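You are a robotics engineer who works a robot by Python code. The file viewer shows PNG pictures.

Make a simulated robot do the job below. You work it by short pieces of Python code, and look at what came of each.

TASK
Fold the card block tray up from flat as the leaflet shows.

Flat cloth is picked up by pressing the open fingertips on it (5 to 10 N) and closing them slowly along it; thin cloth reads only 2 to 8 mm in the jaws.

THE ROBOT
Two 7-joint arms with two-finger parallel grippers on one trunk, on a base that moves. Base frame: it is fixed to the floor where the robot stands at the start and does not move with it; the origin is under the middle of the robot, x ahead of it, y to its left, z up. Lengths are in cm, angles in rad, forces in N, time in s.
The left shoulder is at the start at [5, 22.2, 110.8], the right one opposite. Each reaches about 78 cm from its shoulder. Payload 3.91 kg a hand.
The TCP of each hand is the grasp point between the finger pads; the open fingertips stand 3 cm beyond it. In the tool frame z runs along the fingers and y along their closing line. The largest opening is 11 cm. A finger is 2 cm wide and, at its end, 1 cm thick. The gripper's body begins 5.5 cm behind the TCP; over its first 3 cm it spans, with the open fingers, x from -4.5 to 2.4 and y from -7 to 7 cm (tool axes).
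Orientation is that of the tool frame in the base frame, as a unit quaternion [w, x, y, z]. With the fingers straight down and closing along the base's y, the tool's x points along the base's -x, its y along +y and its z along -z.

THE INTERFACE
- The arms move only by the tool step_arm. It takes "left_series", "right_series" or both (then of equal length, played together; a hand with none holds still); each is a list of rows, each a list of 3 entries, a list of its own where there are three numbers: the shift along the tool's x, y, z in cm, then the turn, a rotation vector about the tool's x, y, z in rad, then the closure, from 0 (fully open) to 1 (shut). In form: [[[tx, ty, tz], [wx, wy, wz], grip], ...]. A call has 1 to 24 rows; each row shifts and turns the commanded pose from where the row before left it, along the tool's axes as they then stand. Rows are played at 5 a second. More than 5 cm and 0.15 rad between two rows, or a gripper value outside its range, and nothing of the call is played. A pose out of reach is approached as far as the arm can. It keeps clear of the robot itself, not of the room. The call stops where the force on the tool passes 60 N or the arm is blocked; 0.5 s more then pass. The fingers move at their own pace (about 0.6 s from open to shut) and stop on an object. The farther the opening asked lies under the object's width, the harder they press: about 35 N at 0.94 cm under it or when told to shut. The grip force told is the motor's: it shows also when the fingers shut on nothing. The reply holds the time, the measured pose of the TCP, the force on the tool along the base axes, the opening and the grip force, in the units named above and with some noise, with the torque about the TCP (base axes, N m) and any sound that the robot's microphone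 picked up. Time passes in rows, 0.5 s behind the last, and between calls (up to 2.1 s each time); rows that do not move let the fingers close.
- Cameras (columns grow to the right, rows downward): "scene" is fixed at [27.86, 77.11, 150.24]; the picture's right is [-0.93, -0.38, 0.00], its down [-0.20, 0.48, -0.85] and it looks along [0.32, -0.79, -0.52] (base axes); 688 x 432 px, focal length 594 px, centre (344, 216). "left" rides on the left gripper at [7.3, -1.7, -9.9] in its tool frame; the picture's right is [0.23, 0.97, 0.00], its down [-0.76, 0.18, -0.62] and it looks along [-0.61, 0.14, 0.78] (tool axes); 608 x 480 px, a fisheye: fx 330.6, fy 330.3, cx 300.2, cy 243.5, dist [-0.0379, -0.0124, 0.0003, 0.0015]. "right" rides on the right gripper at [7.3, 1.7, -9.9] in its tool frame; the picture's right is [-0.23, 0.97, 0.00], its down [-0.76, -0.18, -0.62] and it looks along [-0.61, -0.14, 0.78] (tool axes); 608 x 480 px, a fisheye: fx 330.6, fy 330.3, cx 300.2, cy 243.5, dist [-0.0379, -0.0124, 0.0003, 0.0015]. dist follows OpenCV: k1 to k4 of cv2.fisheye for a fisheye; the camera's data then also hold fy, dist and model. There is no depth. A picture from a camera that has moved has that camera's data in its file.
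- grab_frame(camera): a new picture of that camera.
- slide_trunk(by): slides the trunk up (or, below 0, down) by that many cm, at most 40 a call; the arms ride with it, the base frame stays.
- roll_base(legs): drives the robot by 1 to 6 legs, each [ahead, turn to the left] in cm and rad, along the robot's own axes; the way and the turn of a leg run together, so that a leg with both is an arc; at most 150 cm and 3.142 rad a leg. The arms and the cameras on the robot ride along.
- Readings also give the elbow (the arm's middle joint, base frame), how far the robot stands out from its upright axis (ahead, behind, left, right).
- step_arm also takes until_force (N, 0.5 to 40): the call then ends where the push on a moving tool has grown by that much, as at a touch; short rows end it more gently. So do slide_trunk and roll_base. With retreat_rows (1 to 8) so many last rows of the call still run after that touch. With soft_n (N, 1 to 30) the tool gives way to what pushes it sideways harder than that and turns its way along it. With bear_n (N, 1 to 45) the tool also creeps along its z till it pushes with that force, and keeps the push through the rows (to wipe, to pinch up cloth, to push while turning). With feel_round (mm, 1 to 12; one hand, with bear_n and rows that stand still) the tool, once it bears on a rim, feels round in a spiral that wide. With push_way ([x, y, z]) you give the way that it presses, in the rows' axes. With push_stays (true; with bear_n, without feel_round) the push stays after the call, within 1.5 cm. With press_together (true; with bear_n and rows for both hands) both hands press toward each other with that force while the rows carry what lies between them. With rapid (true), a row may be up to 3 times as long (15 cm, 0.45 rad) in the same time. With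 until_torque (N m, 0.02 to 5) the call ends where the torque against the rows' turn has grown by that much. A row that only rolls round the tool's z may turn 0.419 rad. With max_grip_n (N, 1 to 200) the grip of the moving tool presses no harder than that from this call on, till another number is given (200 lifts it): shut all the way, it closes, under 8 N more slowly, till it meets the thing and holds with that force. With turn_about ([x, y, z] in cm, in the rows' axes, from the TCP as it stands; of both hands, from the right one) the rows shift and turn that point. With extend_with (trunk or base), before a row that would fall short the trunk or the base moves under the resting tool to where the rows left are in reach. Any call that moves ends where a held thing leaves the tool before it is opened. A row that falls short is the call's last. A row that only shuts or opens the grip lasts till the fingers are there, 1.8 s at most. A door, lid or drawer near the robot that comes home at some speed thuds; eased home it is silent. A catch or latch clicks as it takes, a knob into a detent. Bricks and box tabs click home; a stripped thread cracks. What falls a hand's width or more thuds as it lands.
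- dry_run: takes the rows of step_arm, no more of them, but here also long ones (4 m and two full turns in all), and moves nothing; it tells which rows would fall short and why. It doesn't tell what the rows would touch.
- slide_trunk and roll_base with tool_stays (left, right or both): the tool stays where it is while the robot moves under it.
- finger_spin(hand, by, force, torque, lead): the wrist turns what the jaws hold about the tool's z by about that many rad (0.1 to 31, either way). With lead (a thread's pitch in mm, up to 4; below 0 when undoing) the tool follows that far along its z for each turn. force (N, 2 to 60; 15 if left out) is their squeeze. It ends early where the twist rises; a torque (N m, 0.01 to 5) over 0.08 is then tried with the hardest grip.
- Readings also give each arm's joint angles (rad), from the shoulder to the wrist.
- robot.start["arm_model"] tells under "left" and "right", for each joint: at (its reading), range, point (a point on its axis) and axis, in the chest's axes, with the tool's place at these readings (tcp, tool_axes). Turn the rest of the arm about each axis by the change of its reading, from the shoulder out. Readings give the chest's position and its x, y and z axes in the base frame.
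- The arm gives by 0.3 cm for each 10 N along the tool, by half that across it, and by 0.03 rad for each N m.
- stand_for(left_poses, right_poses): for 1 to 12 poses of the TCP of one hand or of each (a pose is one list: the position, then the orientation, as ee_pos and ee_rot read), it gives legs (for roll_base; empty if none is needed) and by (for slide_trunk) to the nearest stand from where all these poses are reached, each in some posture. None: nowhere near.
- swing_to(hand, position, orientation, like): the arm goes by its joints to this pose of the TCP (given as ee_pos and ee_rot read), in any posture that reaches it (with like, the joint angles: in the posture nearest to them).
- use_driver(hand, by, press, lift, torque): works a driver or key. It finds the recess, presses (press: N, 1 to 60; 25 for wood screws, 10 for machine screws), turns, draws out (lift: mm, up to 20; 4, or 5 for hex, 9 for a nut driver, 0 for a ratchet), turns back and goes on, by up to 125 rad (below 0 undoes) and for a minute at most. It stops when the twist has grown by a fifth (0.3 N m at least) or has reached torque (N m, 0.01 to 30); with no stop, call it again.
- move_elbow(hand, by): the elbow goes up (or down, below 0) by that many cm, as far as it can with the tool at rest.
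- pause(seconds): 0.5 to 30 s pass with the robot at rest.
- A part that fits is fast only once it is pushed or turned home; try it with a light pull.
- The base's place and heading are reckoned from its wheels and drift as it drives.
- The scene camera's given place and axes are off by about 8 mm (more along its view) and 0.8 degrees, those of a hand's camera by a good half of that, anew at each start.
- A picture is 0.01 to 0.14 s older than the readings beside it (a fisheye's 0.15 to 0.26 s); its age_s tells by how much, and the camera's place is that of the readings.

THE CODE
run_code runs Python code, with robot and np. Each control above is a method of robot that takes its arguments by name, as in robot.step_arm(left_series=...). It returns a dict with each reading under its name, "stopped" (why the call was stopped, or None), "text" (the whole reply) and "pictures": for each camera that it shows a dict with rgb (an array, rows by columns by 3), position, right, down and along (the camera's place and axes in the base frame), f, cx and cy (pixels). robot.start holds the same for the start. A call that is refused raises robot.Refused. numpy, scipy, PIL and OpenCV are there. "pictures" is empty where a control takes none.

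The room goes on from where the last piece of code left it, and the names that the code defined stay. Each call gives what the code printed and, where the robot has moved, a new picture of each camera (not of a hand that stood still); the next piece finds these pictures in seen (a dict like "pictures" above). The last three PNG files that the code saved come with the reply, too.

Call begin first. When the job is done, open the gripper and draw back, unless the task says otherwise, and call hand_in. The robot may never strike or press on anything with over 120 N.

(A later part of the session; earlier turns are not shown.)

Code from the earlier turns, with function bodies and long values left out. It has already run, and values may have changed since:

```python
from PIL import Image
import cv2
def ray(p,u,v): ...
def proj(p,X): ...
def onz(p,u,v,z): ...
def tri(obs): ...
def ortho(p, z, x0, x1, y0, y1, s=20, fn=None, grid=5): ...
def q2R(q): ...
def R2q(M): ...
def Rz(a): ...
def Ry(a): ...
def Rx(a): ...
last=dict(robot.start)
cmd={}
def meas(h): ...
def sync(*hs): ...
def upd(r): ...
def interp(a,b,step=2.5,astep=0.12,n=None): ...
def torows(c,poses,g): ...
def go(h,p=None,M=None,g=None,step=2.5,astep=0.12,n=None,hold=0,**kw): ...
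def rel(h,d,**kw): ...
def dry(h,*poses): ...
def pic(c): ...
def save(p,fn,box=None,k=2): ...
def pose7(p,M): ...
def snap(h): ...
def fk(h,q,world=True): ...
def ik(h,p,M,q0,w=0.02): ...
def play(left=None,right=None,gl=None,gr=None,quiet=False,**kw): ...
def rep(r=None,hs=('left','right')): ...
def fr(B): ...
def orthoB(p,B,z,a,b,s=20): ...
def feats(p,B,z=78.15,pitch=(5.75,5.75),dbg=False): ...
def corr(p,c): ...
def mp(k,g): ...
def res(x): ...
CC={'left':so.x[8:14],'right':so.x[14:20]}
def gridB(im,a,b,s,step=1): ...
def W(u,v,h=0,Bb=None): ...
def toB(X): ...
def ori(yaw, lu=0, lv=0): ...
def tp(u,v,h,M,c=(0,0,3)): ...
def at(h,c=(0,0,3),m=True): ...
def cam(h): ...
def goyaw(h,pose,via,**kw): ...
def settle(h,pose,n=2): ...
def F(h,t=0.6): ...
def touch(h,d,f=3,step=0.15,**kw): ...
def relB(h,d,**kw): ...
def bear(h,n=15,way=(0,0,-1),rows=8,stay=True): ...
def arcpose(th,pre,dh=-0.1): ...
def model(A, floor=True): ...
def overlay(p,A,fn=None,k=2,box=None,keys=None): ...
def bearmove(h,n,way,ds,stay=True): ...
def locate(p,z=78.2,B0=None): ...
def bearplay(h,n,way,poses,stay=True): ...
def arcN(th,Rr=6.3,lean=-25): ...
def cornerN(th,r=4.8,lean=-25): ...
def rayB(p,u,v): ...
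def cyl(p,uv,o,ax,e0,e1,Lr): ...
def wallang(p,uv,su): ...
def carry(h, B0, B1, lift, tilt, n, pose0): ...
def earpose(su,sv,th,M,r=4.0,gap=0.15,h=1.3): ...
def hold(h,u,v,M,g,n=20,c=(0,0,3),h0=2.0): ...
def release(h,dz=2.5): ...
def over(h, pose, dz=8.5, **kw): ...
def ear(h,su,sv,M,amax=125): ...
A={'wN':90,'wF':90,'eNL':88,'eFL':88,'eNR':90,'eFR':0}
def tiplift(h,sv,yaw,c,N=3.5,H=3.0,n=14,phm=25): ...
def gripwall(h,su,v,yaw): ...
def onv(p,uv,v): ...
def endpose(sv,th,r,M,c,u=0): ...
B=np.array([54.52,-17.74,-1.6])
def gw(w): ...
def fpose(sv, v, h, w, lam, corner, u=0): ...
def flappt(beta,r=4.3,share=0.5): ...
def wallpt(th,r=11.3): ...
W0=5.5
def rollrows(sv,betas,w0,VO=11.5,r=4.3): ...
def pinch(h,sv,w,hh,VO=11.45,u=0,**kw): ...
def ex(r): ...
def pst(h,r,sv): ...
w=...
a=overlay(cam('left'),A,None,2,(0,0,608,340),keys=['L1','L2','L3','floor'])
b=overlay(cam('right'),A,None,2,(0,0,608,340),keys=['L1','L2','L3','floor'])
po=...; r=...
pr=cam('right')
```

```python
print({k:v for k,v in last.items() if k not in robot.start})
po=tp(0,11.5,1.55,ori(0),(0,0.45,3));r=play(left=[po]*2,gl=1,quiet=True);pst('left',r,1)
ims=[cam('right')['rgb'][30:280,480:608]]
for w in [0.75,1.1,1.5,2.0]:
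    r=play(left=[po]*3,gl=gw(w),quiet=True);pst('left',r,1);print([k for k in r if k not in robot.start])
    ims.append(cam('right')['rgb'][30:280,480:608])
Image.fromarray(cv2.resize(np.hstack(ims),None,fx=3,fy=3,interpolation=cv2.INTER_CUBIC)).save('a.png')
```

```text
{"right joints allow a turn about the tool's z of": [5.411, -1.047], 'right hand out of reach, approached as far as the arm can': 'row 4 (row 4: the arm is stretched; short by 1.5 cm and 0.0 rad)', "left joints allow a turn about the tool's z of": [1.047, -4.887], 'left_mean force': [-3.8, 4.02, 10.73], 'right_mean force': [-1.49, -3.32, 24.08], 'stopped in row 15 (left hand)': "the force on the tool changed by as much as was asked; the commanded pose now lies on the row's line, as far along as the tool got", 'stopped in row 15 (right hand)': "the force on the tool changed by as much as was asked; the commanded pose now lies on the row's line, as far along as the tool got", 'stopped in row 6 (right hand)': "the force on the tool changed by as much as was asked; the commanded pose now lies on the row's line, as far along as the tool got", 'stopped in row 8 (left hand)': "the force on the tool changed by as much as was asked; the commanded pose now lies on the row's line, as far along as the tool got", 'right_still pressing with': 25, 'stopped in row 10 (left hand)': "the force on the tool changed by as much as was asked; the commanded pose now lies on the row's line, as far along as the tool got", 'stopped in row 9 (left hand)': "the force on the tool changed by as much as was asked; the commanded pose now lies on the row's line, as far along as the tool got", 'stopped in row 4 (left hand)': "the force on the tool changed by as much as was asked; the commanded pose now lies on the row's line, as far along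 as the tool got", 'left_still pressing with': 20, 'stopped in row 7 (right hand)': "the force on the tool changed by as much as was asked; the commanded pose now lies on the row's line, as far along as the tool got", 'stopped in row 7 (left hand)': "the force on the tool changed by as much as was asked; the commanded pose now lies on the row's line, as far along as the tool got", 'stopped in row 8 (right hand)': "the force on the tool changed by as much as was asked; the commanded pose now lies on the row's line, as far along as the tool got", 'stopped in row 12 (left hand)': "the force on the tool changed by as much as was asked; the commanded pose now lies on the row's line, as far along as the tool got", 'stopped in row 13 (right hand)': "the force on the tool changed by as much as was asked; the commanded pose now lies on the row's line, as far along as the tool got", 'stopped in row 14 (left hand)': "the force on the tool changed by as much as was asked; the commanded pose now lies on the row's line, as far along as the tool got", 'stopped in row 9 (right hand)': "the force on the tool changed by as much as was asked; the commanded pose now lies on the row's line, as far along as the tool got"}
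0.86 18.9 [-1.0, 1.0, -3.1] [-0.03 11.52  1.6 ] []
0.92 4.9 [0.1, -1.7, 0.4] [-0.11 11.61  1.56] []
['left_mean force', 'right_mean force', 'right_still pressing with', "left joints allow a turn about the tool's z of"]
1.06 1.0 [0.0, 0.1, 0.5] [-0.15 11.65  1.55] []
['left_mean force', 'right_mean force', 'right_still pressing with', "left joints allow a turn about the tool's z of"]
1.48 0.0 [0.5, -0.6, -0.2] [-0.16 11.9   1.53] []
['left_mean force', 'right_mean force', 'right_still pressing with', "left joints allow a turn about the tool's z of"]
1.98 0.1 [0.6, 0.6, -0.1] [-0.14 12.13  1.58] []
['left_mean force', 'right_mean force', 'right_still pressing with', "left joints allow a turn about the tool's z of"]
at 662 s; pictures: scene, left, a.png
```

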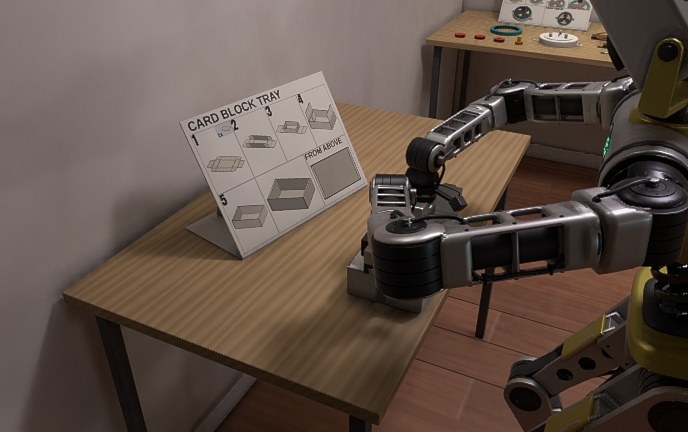

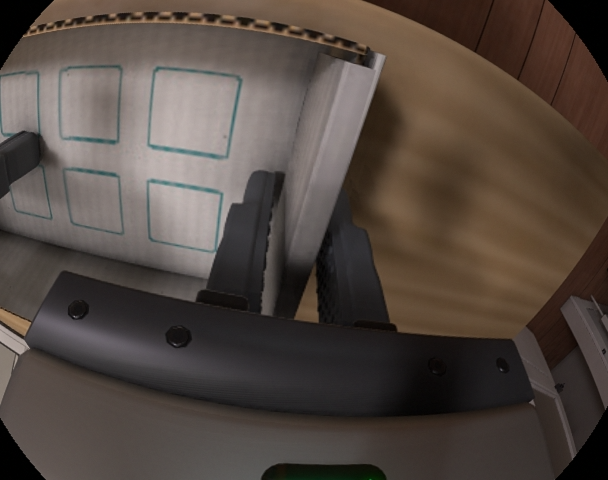

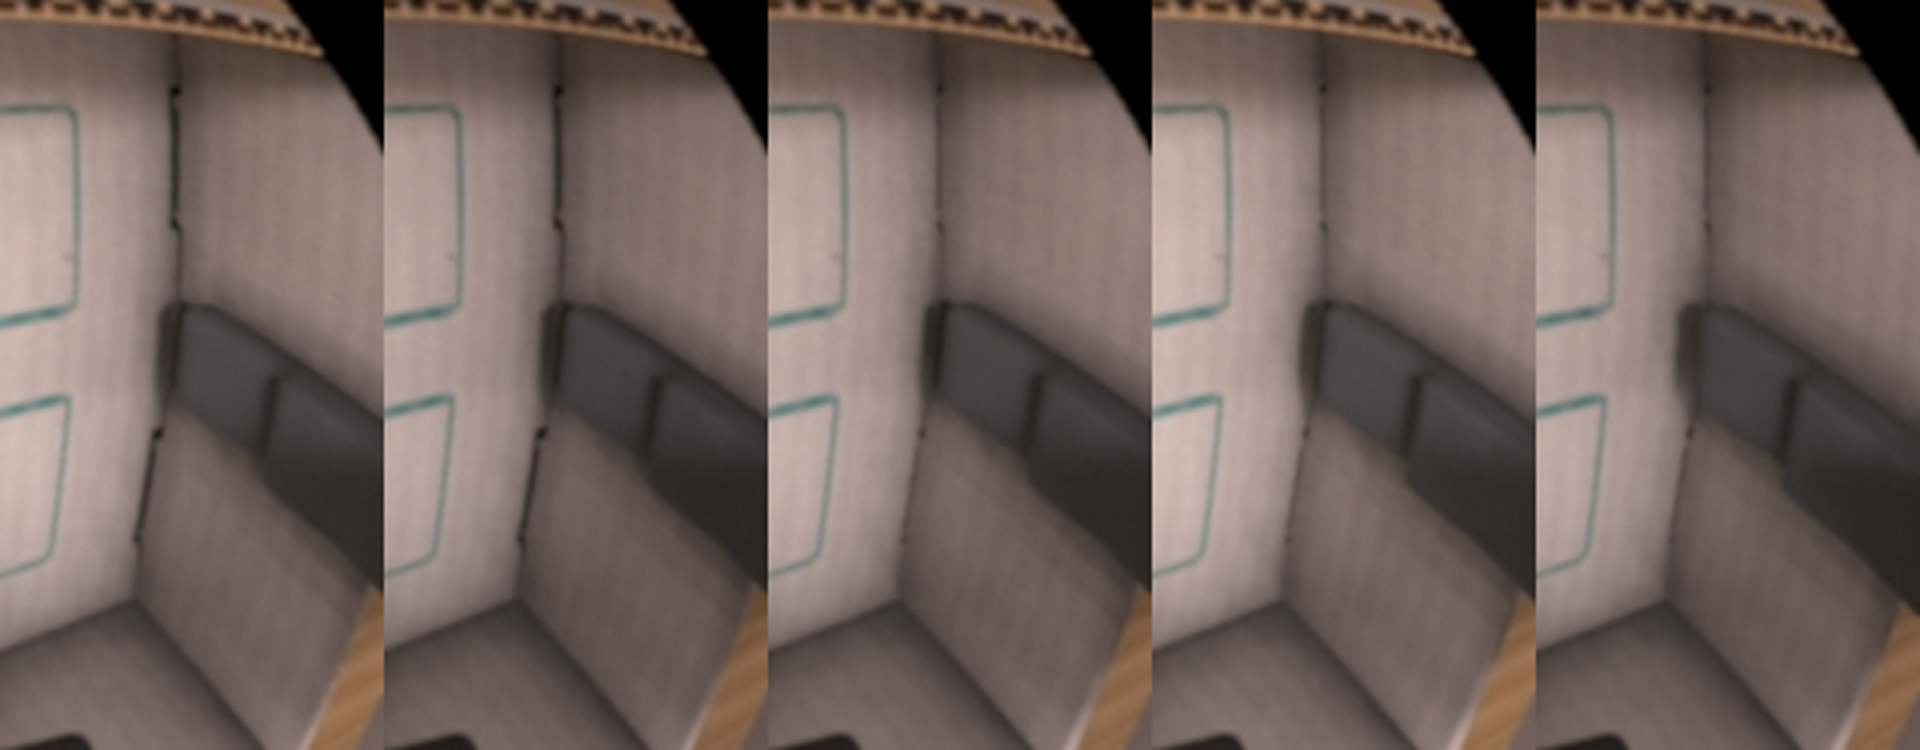

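```python
r=play(left=[cmd['left']]*2,gl=gw(3.0),quiet=True);sync('left')
relB('left',[0,0,7.2],quiet=True,until_force=4)
go('left',*tp(0,10.6,7.8,ori(0)),g=1,quiet=True,hold=3)
r=touch('left',[0,0,-1.8],f=3);print(at('left'),ex(r))
r=bear('left',10,stay=False);print(at('left'),r['left_ft_force'],ex(r))
release('left',3)
go('left',*tp(0,14,14,ori(45)),g=0,quiet=True)
go('left',*tp(0,14,9,ori(90,0,-5)),quiet=True)
p=corr(snap('left'),CC['left']);overlay(p,A,'a.png',3,(100,0,500,300),keys=['L1','L2','L3','floor','wN','wF'])
```

```text
[ 0.09  10.666  6.76 ] ['heard: click, click', "stopped in row 10 (left hand): the force on the tool changed by as much as was asked; the commanded pose now lies on the row's line, as far along as the tool got"]
[ 0.064 10.39   6.72 ] [-1.0, 0.8, 8.7] []
at 677 s; pictures: scene, left, a.png
```

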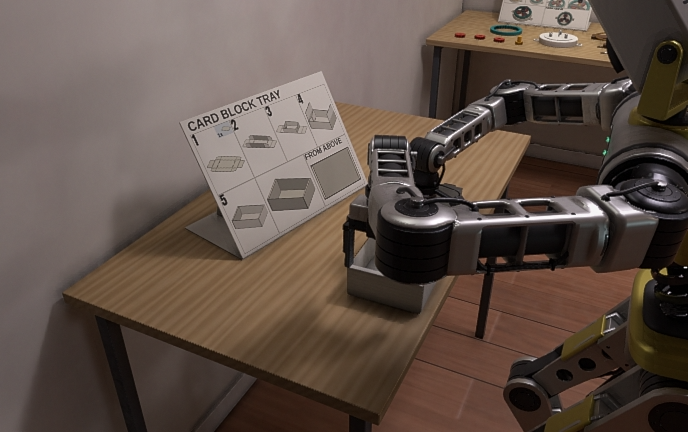

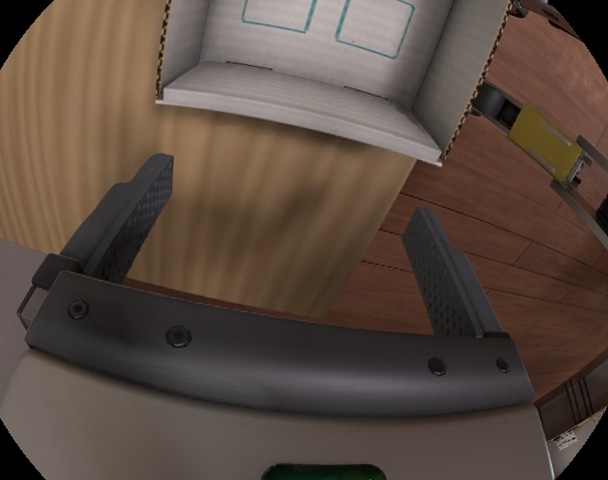

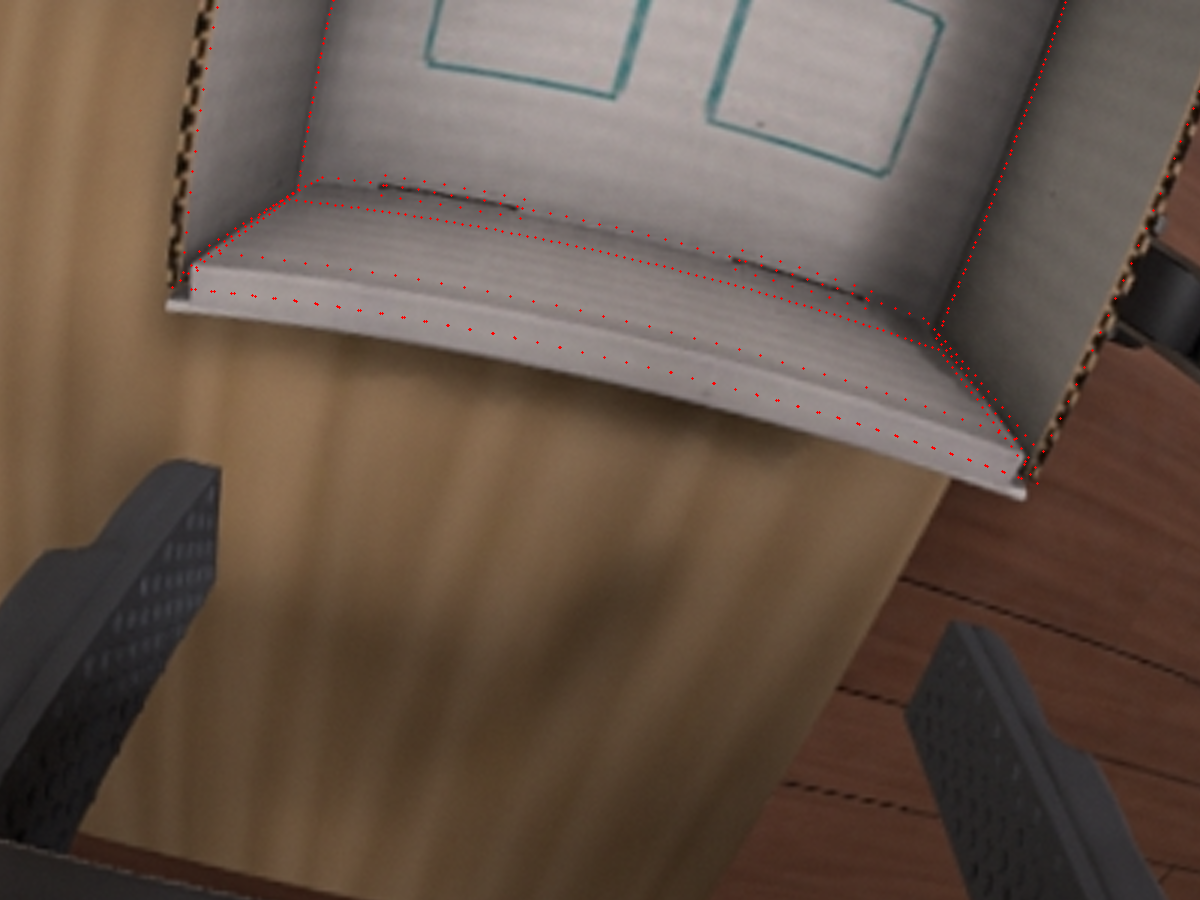

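```python
go('left',*tp(0,16,11,ori(0)),g=1,quiet=True)
release('right',14)
Mq=ori(0,0,-20)
go('right',*tp(0,-26,16,Mq),g=gw(W0),quiet=True)
go('left',*tp(0,3,9,ori(0)),quiet=True)
p=corr(snap('left'),CC['left']);Bn=locate(p);print(B,Bn,locate(cam('right')))
if Bn[1]>=4: B=Bn[0]
hold('left',0,4.6,ori(0,0,10),1,n=25)
sync('right')
r=go('right',*fpose(-1,*wallpt(48,11.0),W0,20,'lead'),quiet=True,until_force=3);print(r['stopped'])
A.update(R1=63)
print(locate(cam('left')),locate(cam('right')))
overlay(cam('right'),A,'a.png',2,(0,0,608,340),keys=['R1','R3','floor']);rep()
```

```text
[ 54.52 -17.74  -1.6 ] (array([ 54.582, -17.578,  -1.457]), 5, np.float64(0.19833134574766415)) (array([ 54.838, -17.856,  -1.679]), 3, np.float64(0.23687860547864922))
hold [-0.015  4.521  0.373] [-4.7  3.9 24.3]
None
(array([ 54.847, -17.657,  -1.614]), 7, np.float64(0.643658190762387)) (None, 0, 0)
L [ 54.7  -12.56  81.28] d [ 0.01 -0.01  0.  ] z [-0.   -0.17 -0.99] y [ 0.03  0.98 -0.17] F [-4.9, 4.6, 24.8] w 0.01 7.2
R [ 54.03 -40.93  87.65] d [ 0.04 -0.09 -0.06] z [ 0.01  0.34 -0.94] y [0.02 0.94 0.34] F [-0.7, 0.2, -0.6] w 5.49 0.0
at 703 s; pictures: scene, right, left, a.png
```

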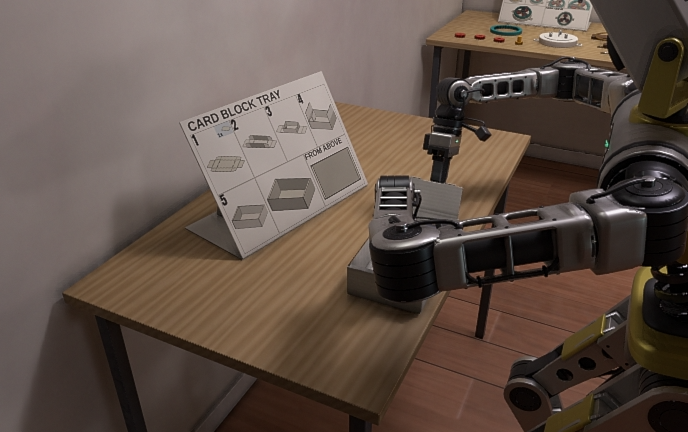

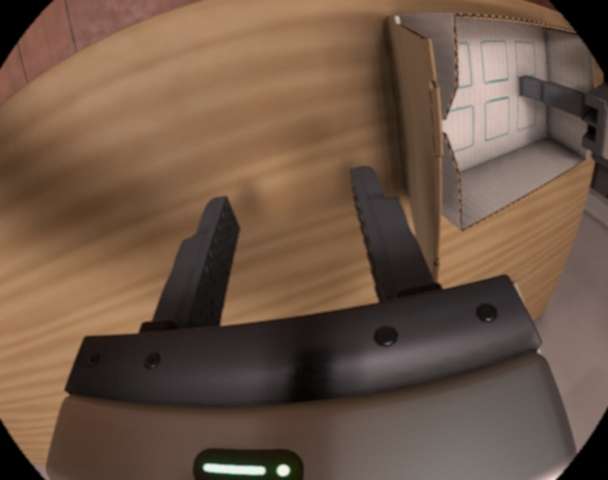

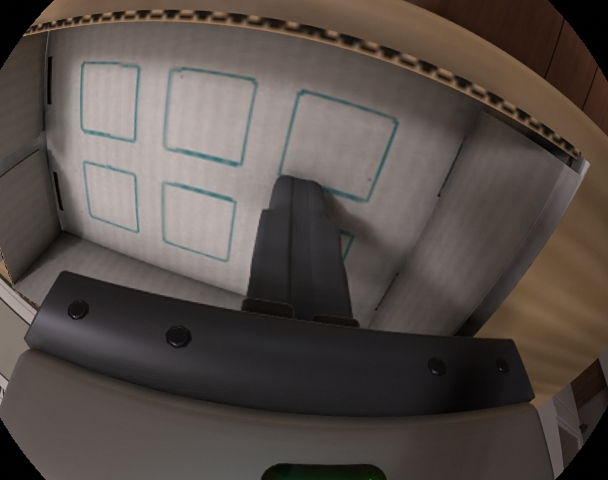

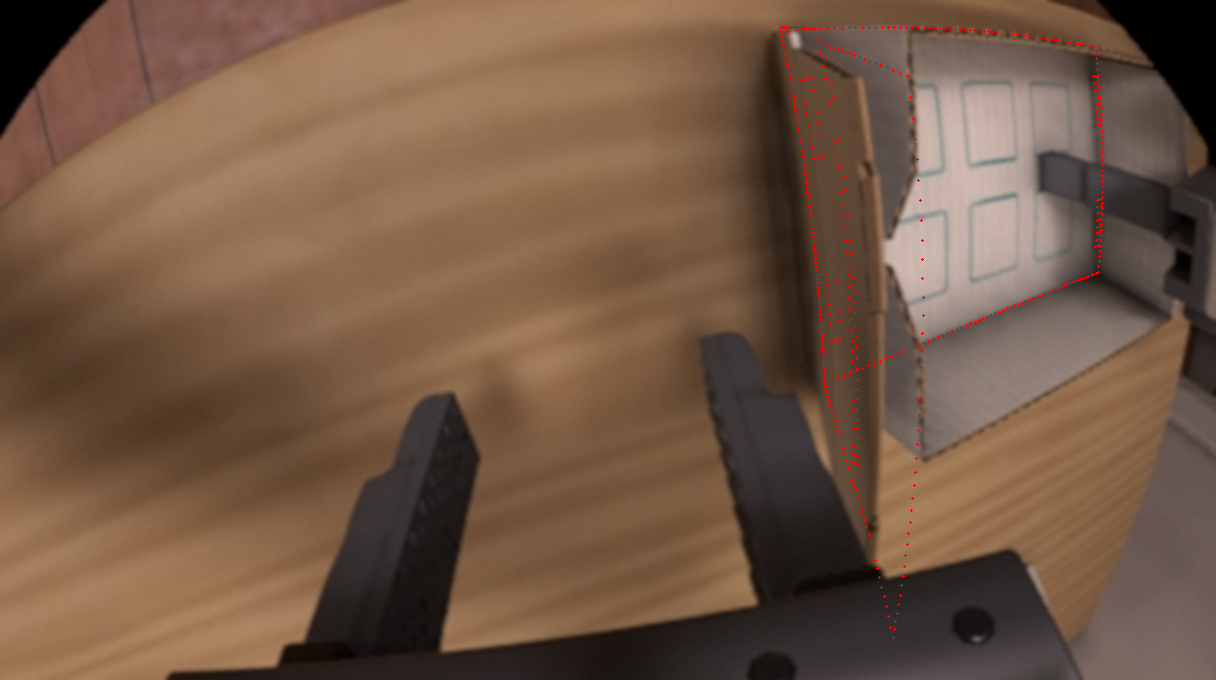

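```python
B=np.array([54.7,-17.68,-1.55]);sync('right')
ps=[fpose(-1,*wallpt(t),W0,20,'lead') for t in np.linspace(52,90,10)]+[fpose(-1,*flappt(b),W0,20,'lead') for b in np.linspace(4,45,12)]
r=play(right=ps,until_force=9,quiet=True);print(r['stopped'],F('right'),F('left'));assert not r['stopped']
ps=[fpose(-1,*flappt(b,r_),W0,20,'lead') for b,r_ in zip(np.linspace(49,70,6),np.linspace(4.4,5.1,6))]+[fpose(-1,*flappt(b,4.15),W0,20,'pad') for b in np.linspace(74,100,8)]
r=play(right=ps,until_force=9,quiet=True);print(r['stopped'],F('right'),F('left'))
A.update(R1=90,R2=70,R3=30)
ks=['R1','R2','R3','floor']
a=overlay(cam('right'),A,None,2,(0,0,608,340),keys=ks);b=overlay(cam('left'),A,None,2,(0,0,608,340),keys=ks)
Image.fromarray(np.vstack([a,b])).save('a.png')
print(at('right',(0,W0/2,3)),at('right',(0,-W0/2,3)))
```

```text
None [-1.3 -1.6  1.2] [-4.6  4.  25.7]
None [-0.   1.   0.8] [-4.   4.1 25.2]
[ 0.177 -6.606  6.37 ] [  0.149 -11.78    4.506]
at 715 s; pictures: scene, right, a.png
```

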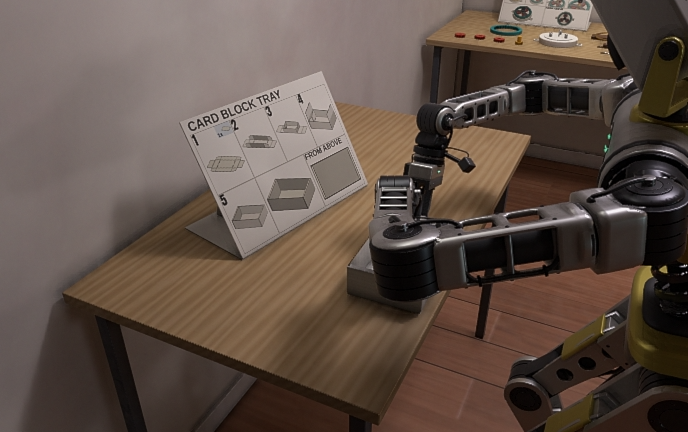

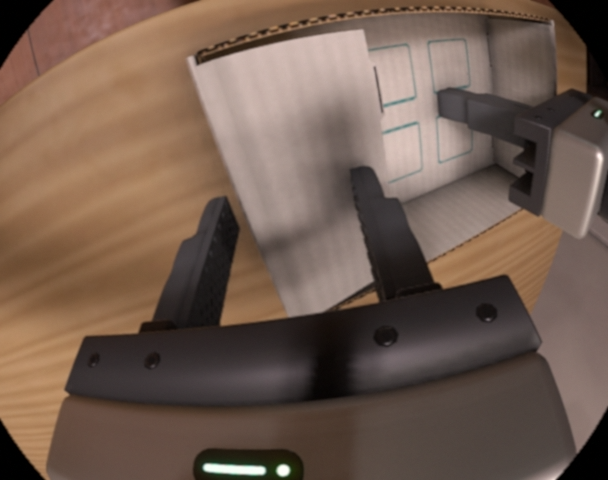

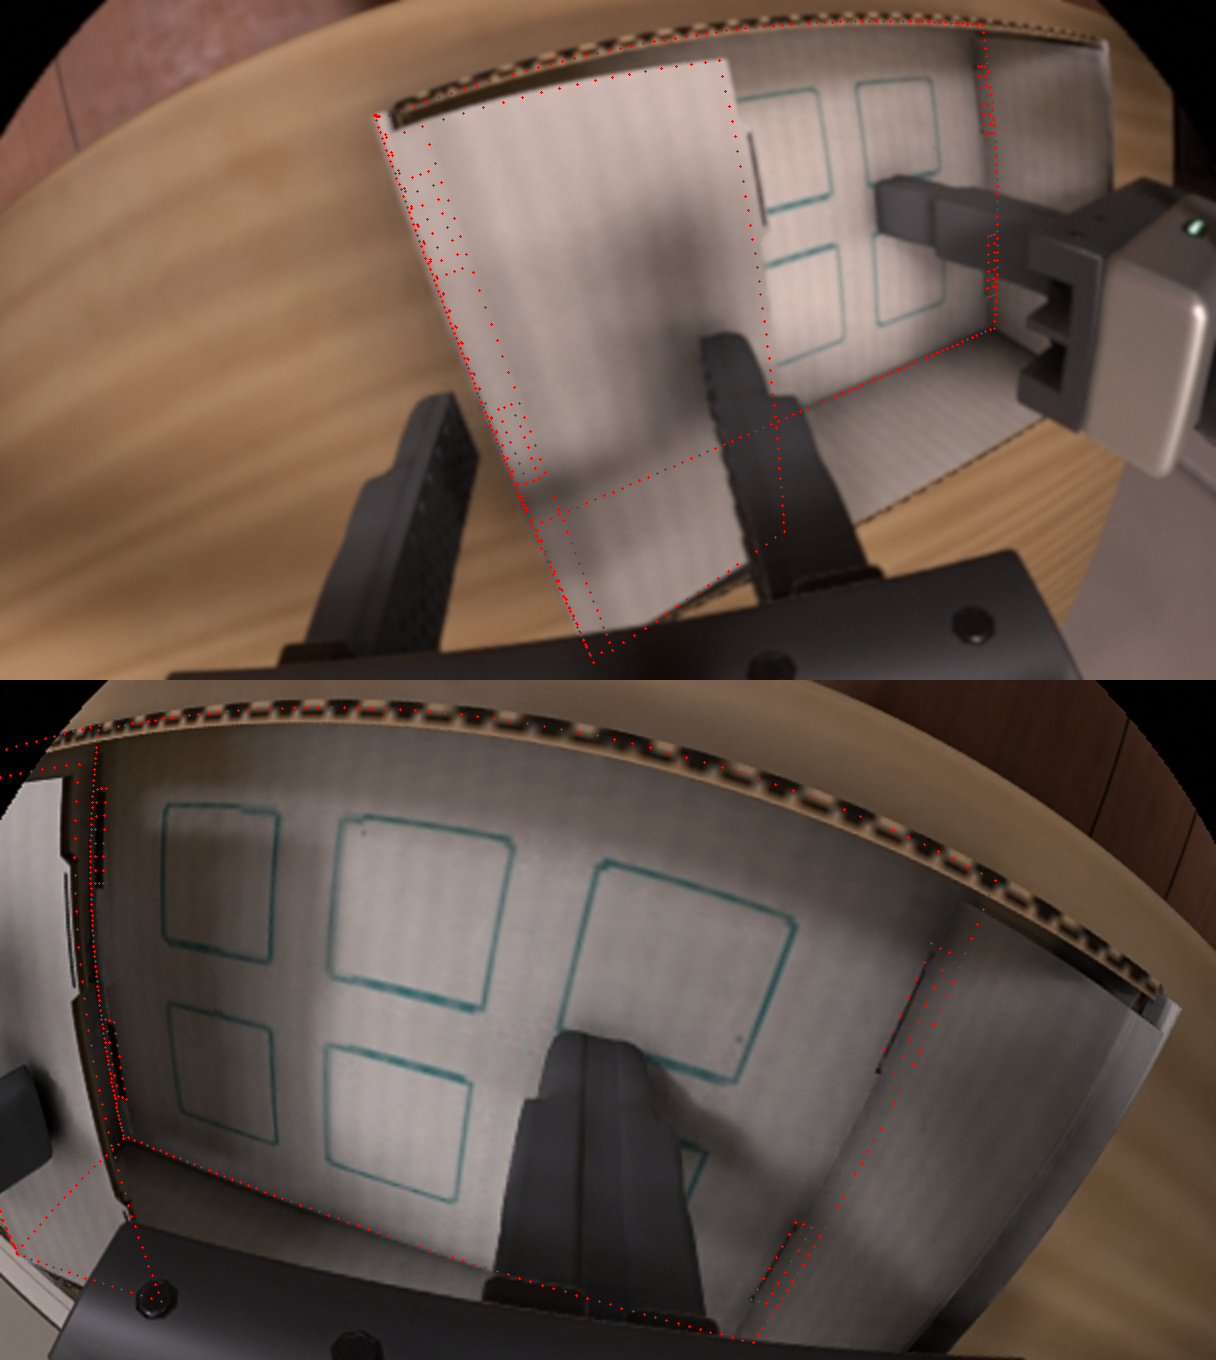

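```python
ps,gs=rollrows(-1,np.linspace(104,150,14),W0)
r=play(right=ps,gr=gs,until_force=12,quiet=True);pst('right',r,-1);assert not r['stopped']
w=3.2
r=go('right',*tp(0,-11.55,1.7,ori(0),(0,-w/2,3)),step=0.2,until_force=8,quiet=True);pst('right',r,-1)
w=2.8
r=go('right',*tp(0,-11.55,1.3,ori(0),(0,-w/2,3)),g=gw(w),step=0.2,until_force=8,quiet=True);pst('right',r,-1)
A.update(R1=90,R2=95,R3=65)
a=overlay(cam('right'),A,None,2,(0,0,608,340),keys=ks);b=overlay(cam('left'),A,None,2,(0,0,608,340),keys=ks)
Image.fromarray(np.vstack([a,b])).save('a.png')
```

```text
3.21 1.0 [0.9, 1.4, 1.7] [  0.14 -11.49   2.85] []
3.17 0.6 [-1.4, 1.4, 1.6] [  0.25 -11.49   1.62] []
2.87 2.3 [1.0, 3.3, 5.4] [  0.25 -11.4    1.48] []
at 721 s; pictures: scene, right, a.png
```

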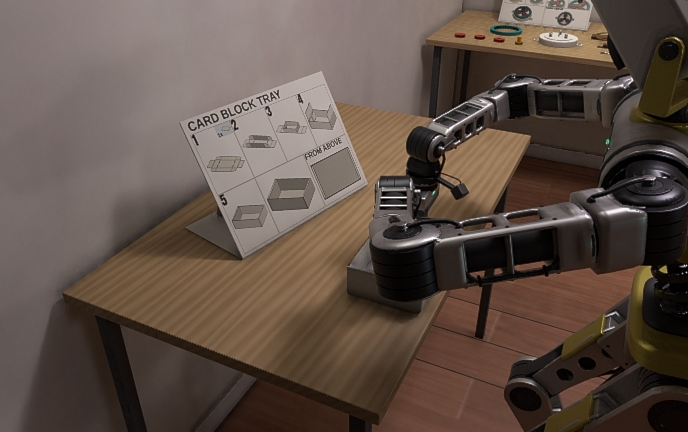

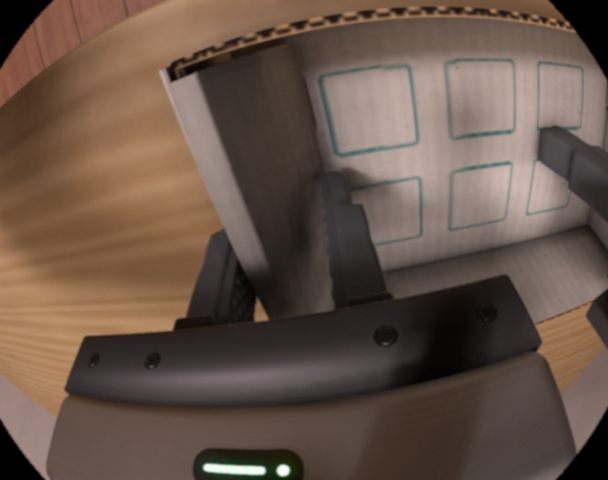

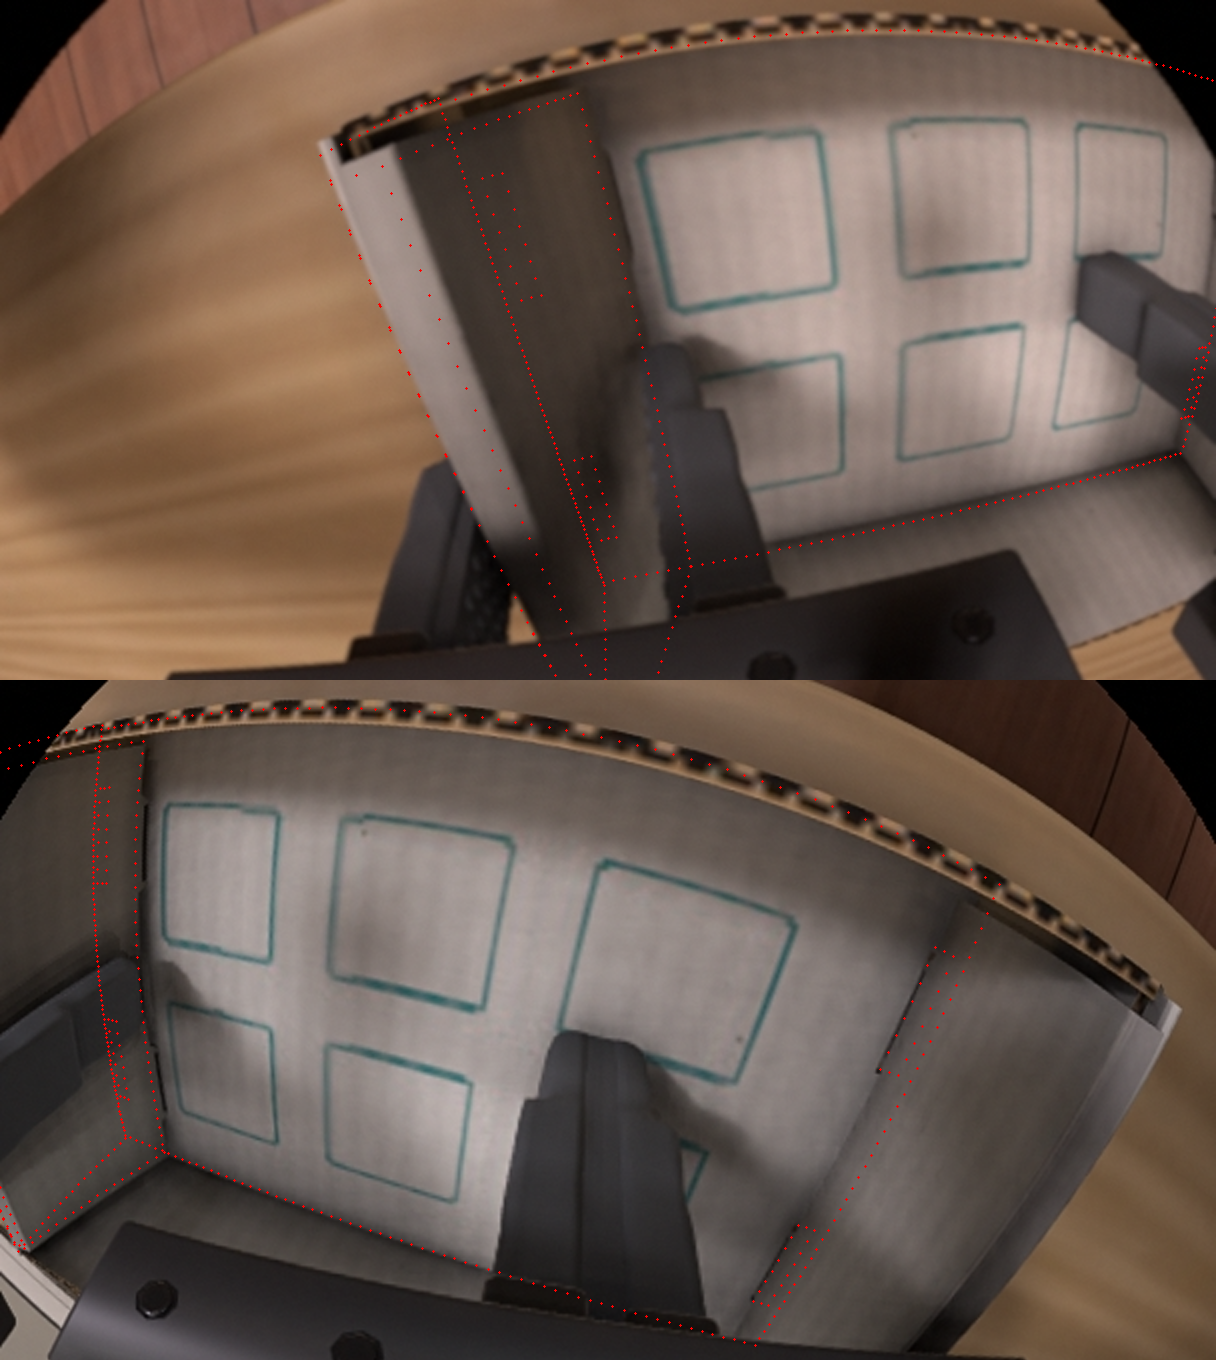

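```python
for w,hh in [(2.4,1.55),(2.0,1.65),(1.6,1.75),(1.2,1.85),(0.8,1.95),(0.4,2.0),(0,2.0)]:
    wc=max(w,0.9,last['right_grip_width']-0.45)
    po=tp(0,-11.4,hh,ori(0),(0,-wc/2,3));r=play(right=[po]*3,gr=gw(w),quiet=True);pst('right',r,-1)
A.update(R1=90,R2=90,R3=90)
a=overlay(cam('right'),A,None,2,(0,0,608,340),keys=ks);b=overlay(cam('left'),A,None,2,(0,0,608,340),keys=ks)
Image.fromarray(np.vstack([a,b])).save('a.png')
```

```text
2.63 10.2 [1.1, 2.2, 0.6] [  0.24 -11.36   1.47] []
2.36 14.6 [0.1, 2.8, -1.8] [  0.2  -11.45   1.57] []
1.95 14.6 [2.3, 3.2, -0.9] [  0.2  -11.28   1.71] []
1.56 13.9 [1.9, 2.0, -1.1] [  0.19 -11.33   1.75] []
1.16 11.6 [1.5, 1.7, -1.3] [  0.25 -11.55   1.7 ] []
0.88 17.6 [1.8, -0.8, -2.0] [  0.12 -11.44   1.74] []
0.86 20.8 [1.8, -1.0, -2.8] [  0.12 -11.44   1.74] []
at 726 s; pictures: scene, right, a.png
```

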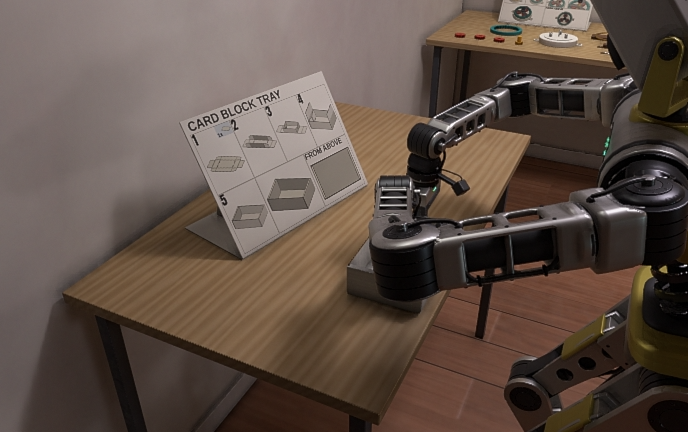

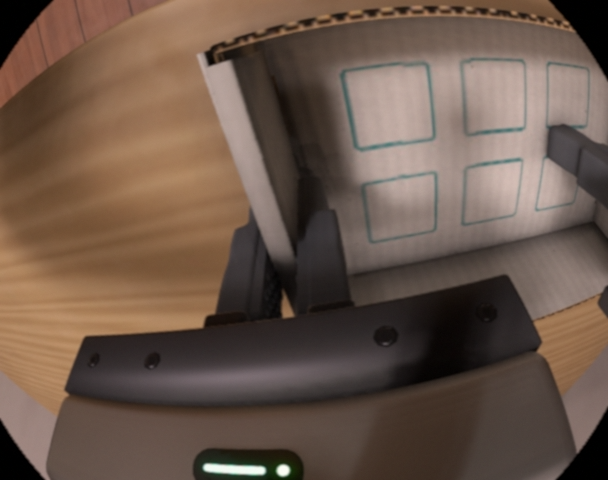

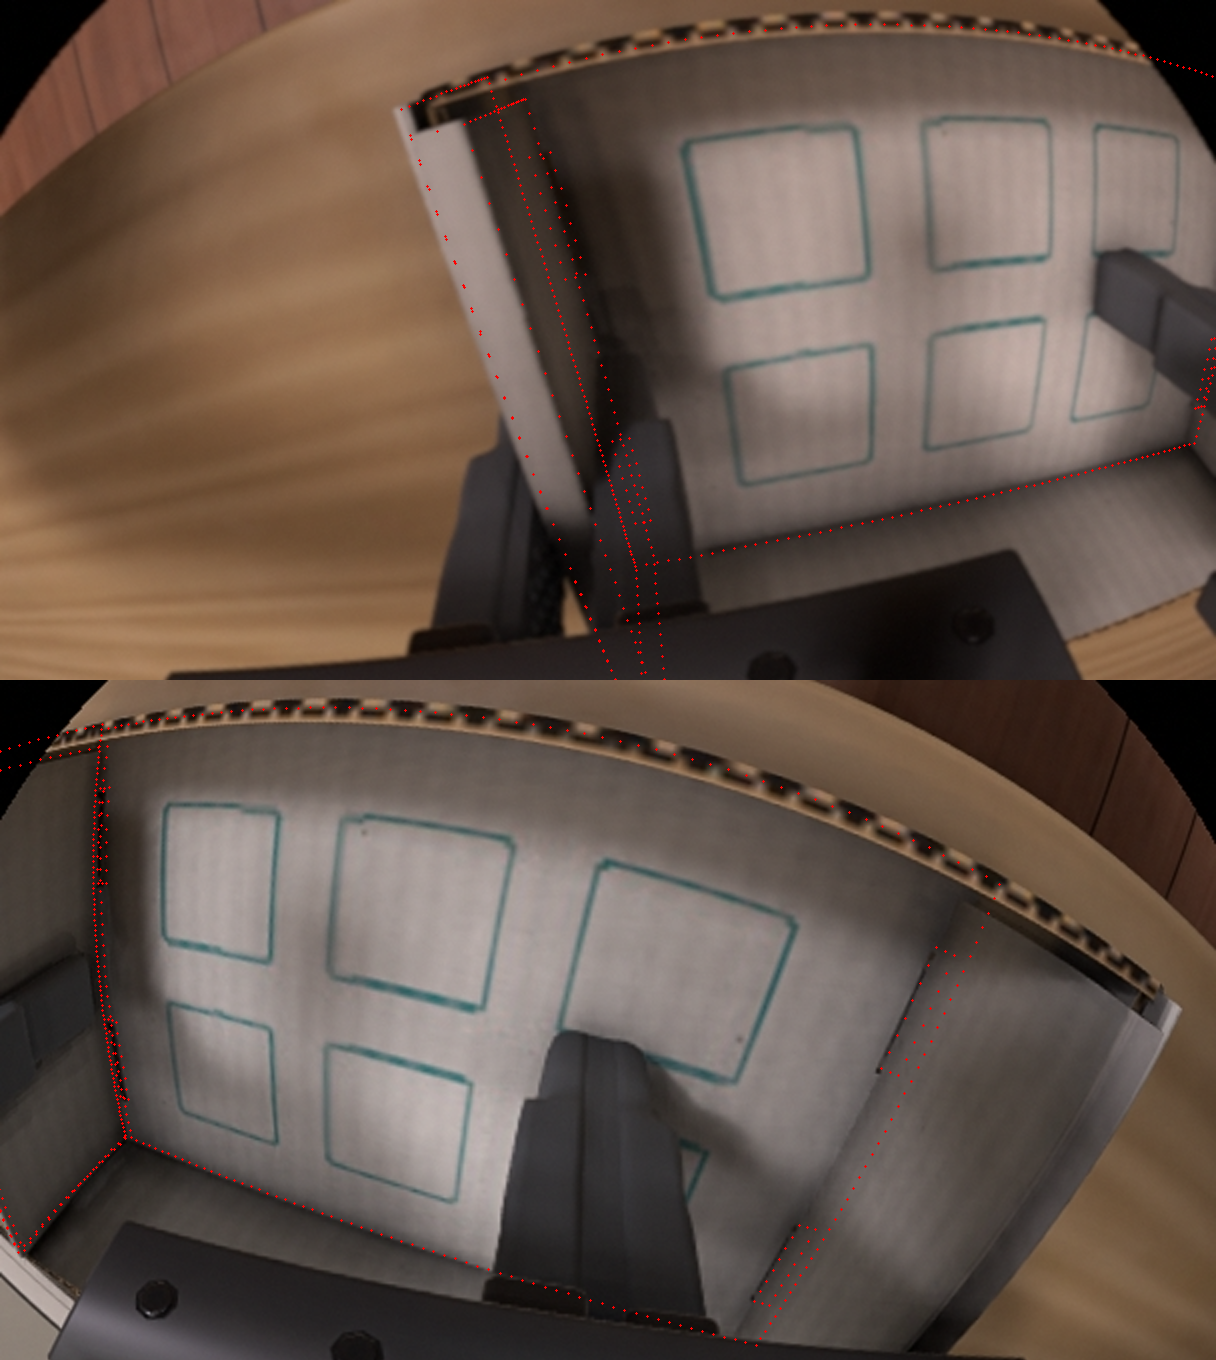

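```python
for hh in [1.6,1.35,1.15]:
    po=tp(0,-11.45,hh,ori(0),(0,-0.45,3));r=play(right=[po]*3,gr=1,quiet=True);pst('right',r,-1)
    if r['right_ft_force'][2]>7: break
po=tp(0,-11.45,1.6,ori(0),(0,-0.45,3))
for w in [0.75,1.1,1.5,2.0,3.0]:
    r=play(right=[po]*3,gr=gw(w),quiet=True);pst('right',r,-1)
b=overlay(cam('left'),A,None,3,(0,20,200,300),keys=['x'])
sync('right');r=relB('right',[0,0,7.2],quiet=True,until_force=4);print(ex(r))
r=go('right',*tp(0,-10.6,7.8,ori(0)),g=1,quiet=True,hold=3);print(ex(r))
r=touch('right',[0,0,-1.8],f=3);print(at('right'),ex(r))
r=bear('right',10,stay=False);print(at('right'),r['right_ft_force'],ex(r))
release('right',3)
c=overlay(cam('left'),A,None,3,(0,20,200,300),keys=['x'])
Image.fromarray(np.hstack([b,c])).save('a.png')
```

```text
0.86 20.6 [-1.3, -1.1, 6.7] [  0.12 -11.44   1.74] []
0.86 21.1 [-2.1, -1.1, 9.2] [  0.13 -11.43   1.74] []
0.92 6.1 [-1.7, -1.5, 3.6] [  0.11 -11.25   1.66] []
1.12 0.3 [0.5, 0.6, -0.5] [  0.12 -11.59   1.54] ['heard: click, click']
1.51 0.1 [-0.7, 0.4, 0.5] [  0.14 -11.79   1.49] []
2.01 0.2 [-0.4, -0.3, 0.1] [  0.12 -12.05   1.34] []
3.0 0.2 [0.5, 0.3, 0.8] [  0.13 -12.56   1.34] []
[]
[]
[ -0.019 -10.699   6.68 ] ["stopped in row 11 (right hand): the force on the tool changed by as much as was asked; the commanded pose now lies on the row's line, as far along as the tool got"]
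[ -0.019 -10.699   6.63 ] [-1.0, 0.1, 10.1] []
at 742 s; pictures: scene, right, a.png
```

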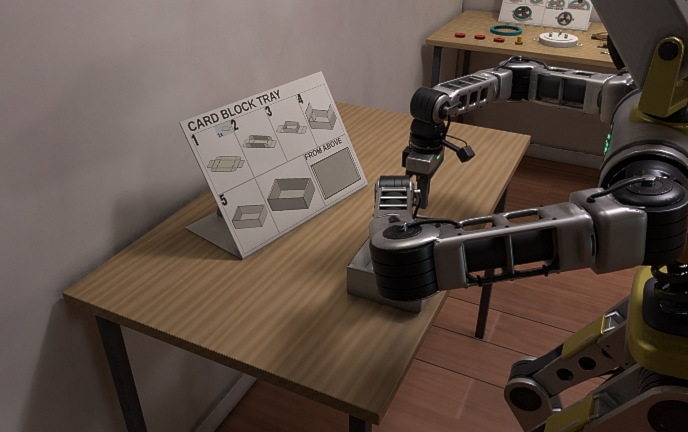

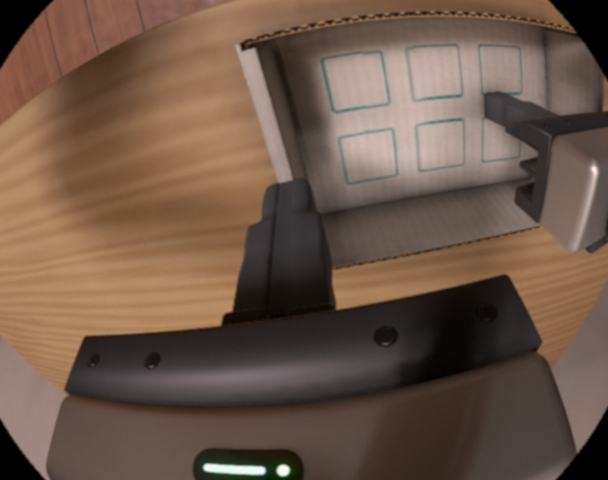

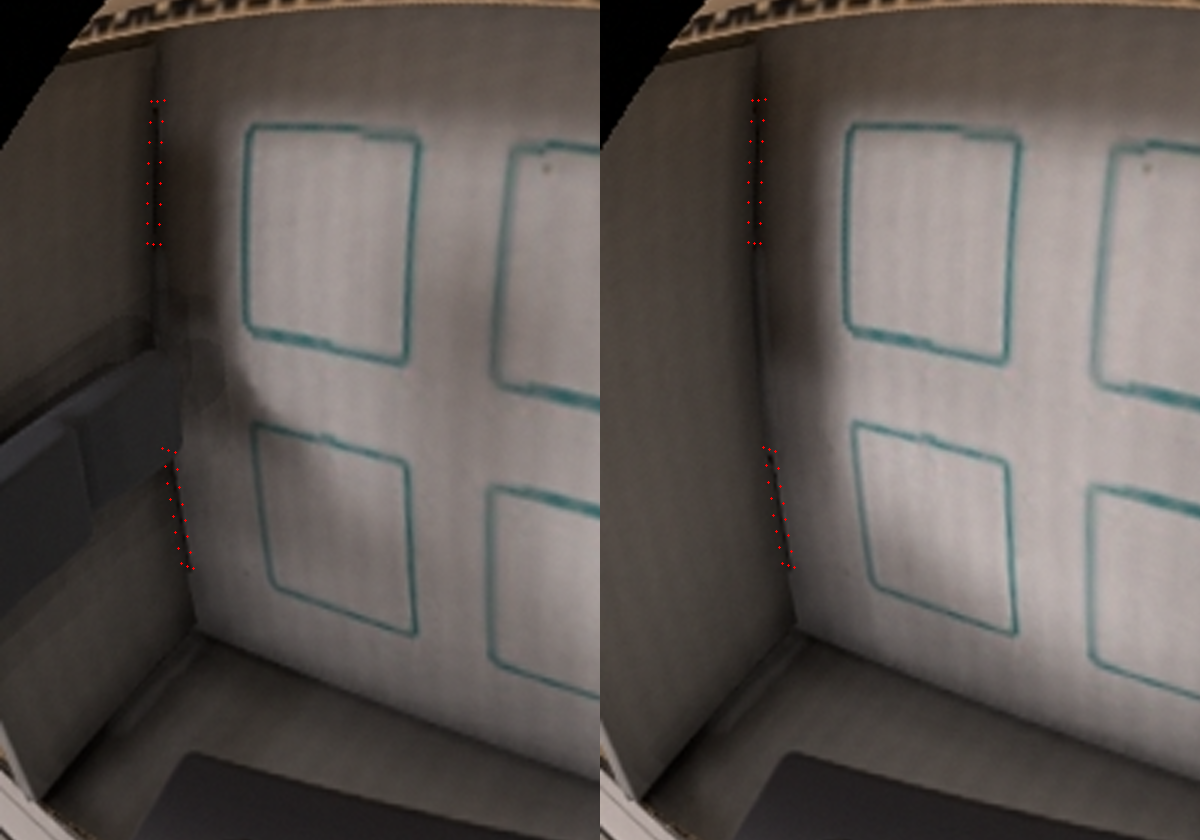

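```python
go('right',*tp(-2,-30,14,ori(0)),g=0,quiet=True)
release('left',9)
r=go('left',*tp(0,0,13,ori(0)),g=0,quiet=True);print(ex(r))
p=corr(snap('left'),CC['left']);Bn=locate(p);print(Bn);B=Bn[0]
A={'wN':90,'wF':90,'eNL':90,'eFL':90,'eNR':90,'eFR':90,'L1':90,'L2':90,'L3':90,'R1':90,'R2':90,'R3':90}
overlay(p,A,'a.png',3,(40,0,560,300),keys=['wN','wF','L2','R2'])
go('left',*tp(0,-7,10,ori(90)),quiet=True);p2=corr(snap('left'),CC['left'])
go('left',*tp(0,0,12,ori(180)),quiet=True)
go('left',*tp(0,2,10,ori(260)),quiet=True);p3=corr(snap('left'),CC['left'])
Image.fromarray(cv2.resize(np.vstack([p2['rgb'][:320],p3['rgb'][:320]]),None,fx=2,fy=2,interpolation=cv2.INTER_CUBIC)).save('b.png')
print(last['left_joint angles'])
```

```text
[]
(array([ 54.783, -17.757,  -1.732]), 6, np.float64(0.21504296815551127))
[1.723, 0.374, -1.777, 1.709, -1.449, 1.407, 2.737]
at 758 s; pictures: scene, right, left, a.png, b.png
```

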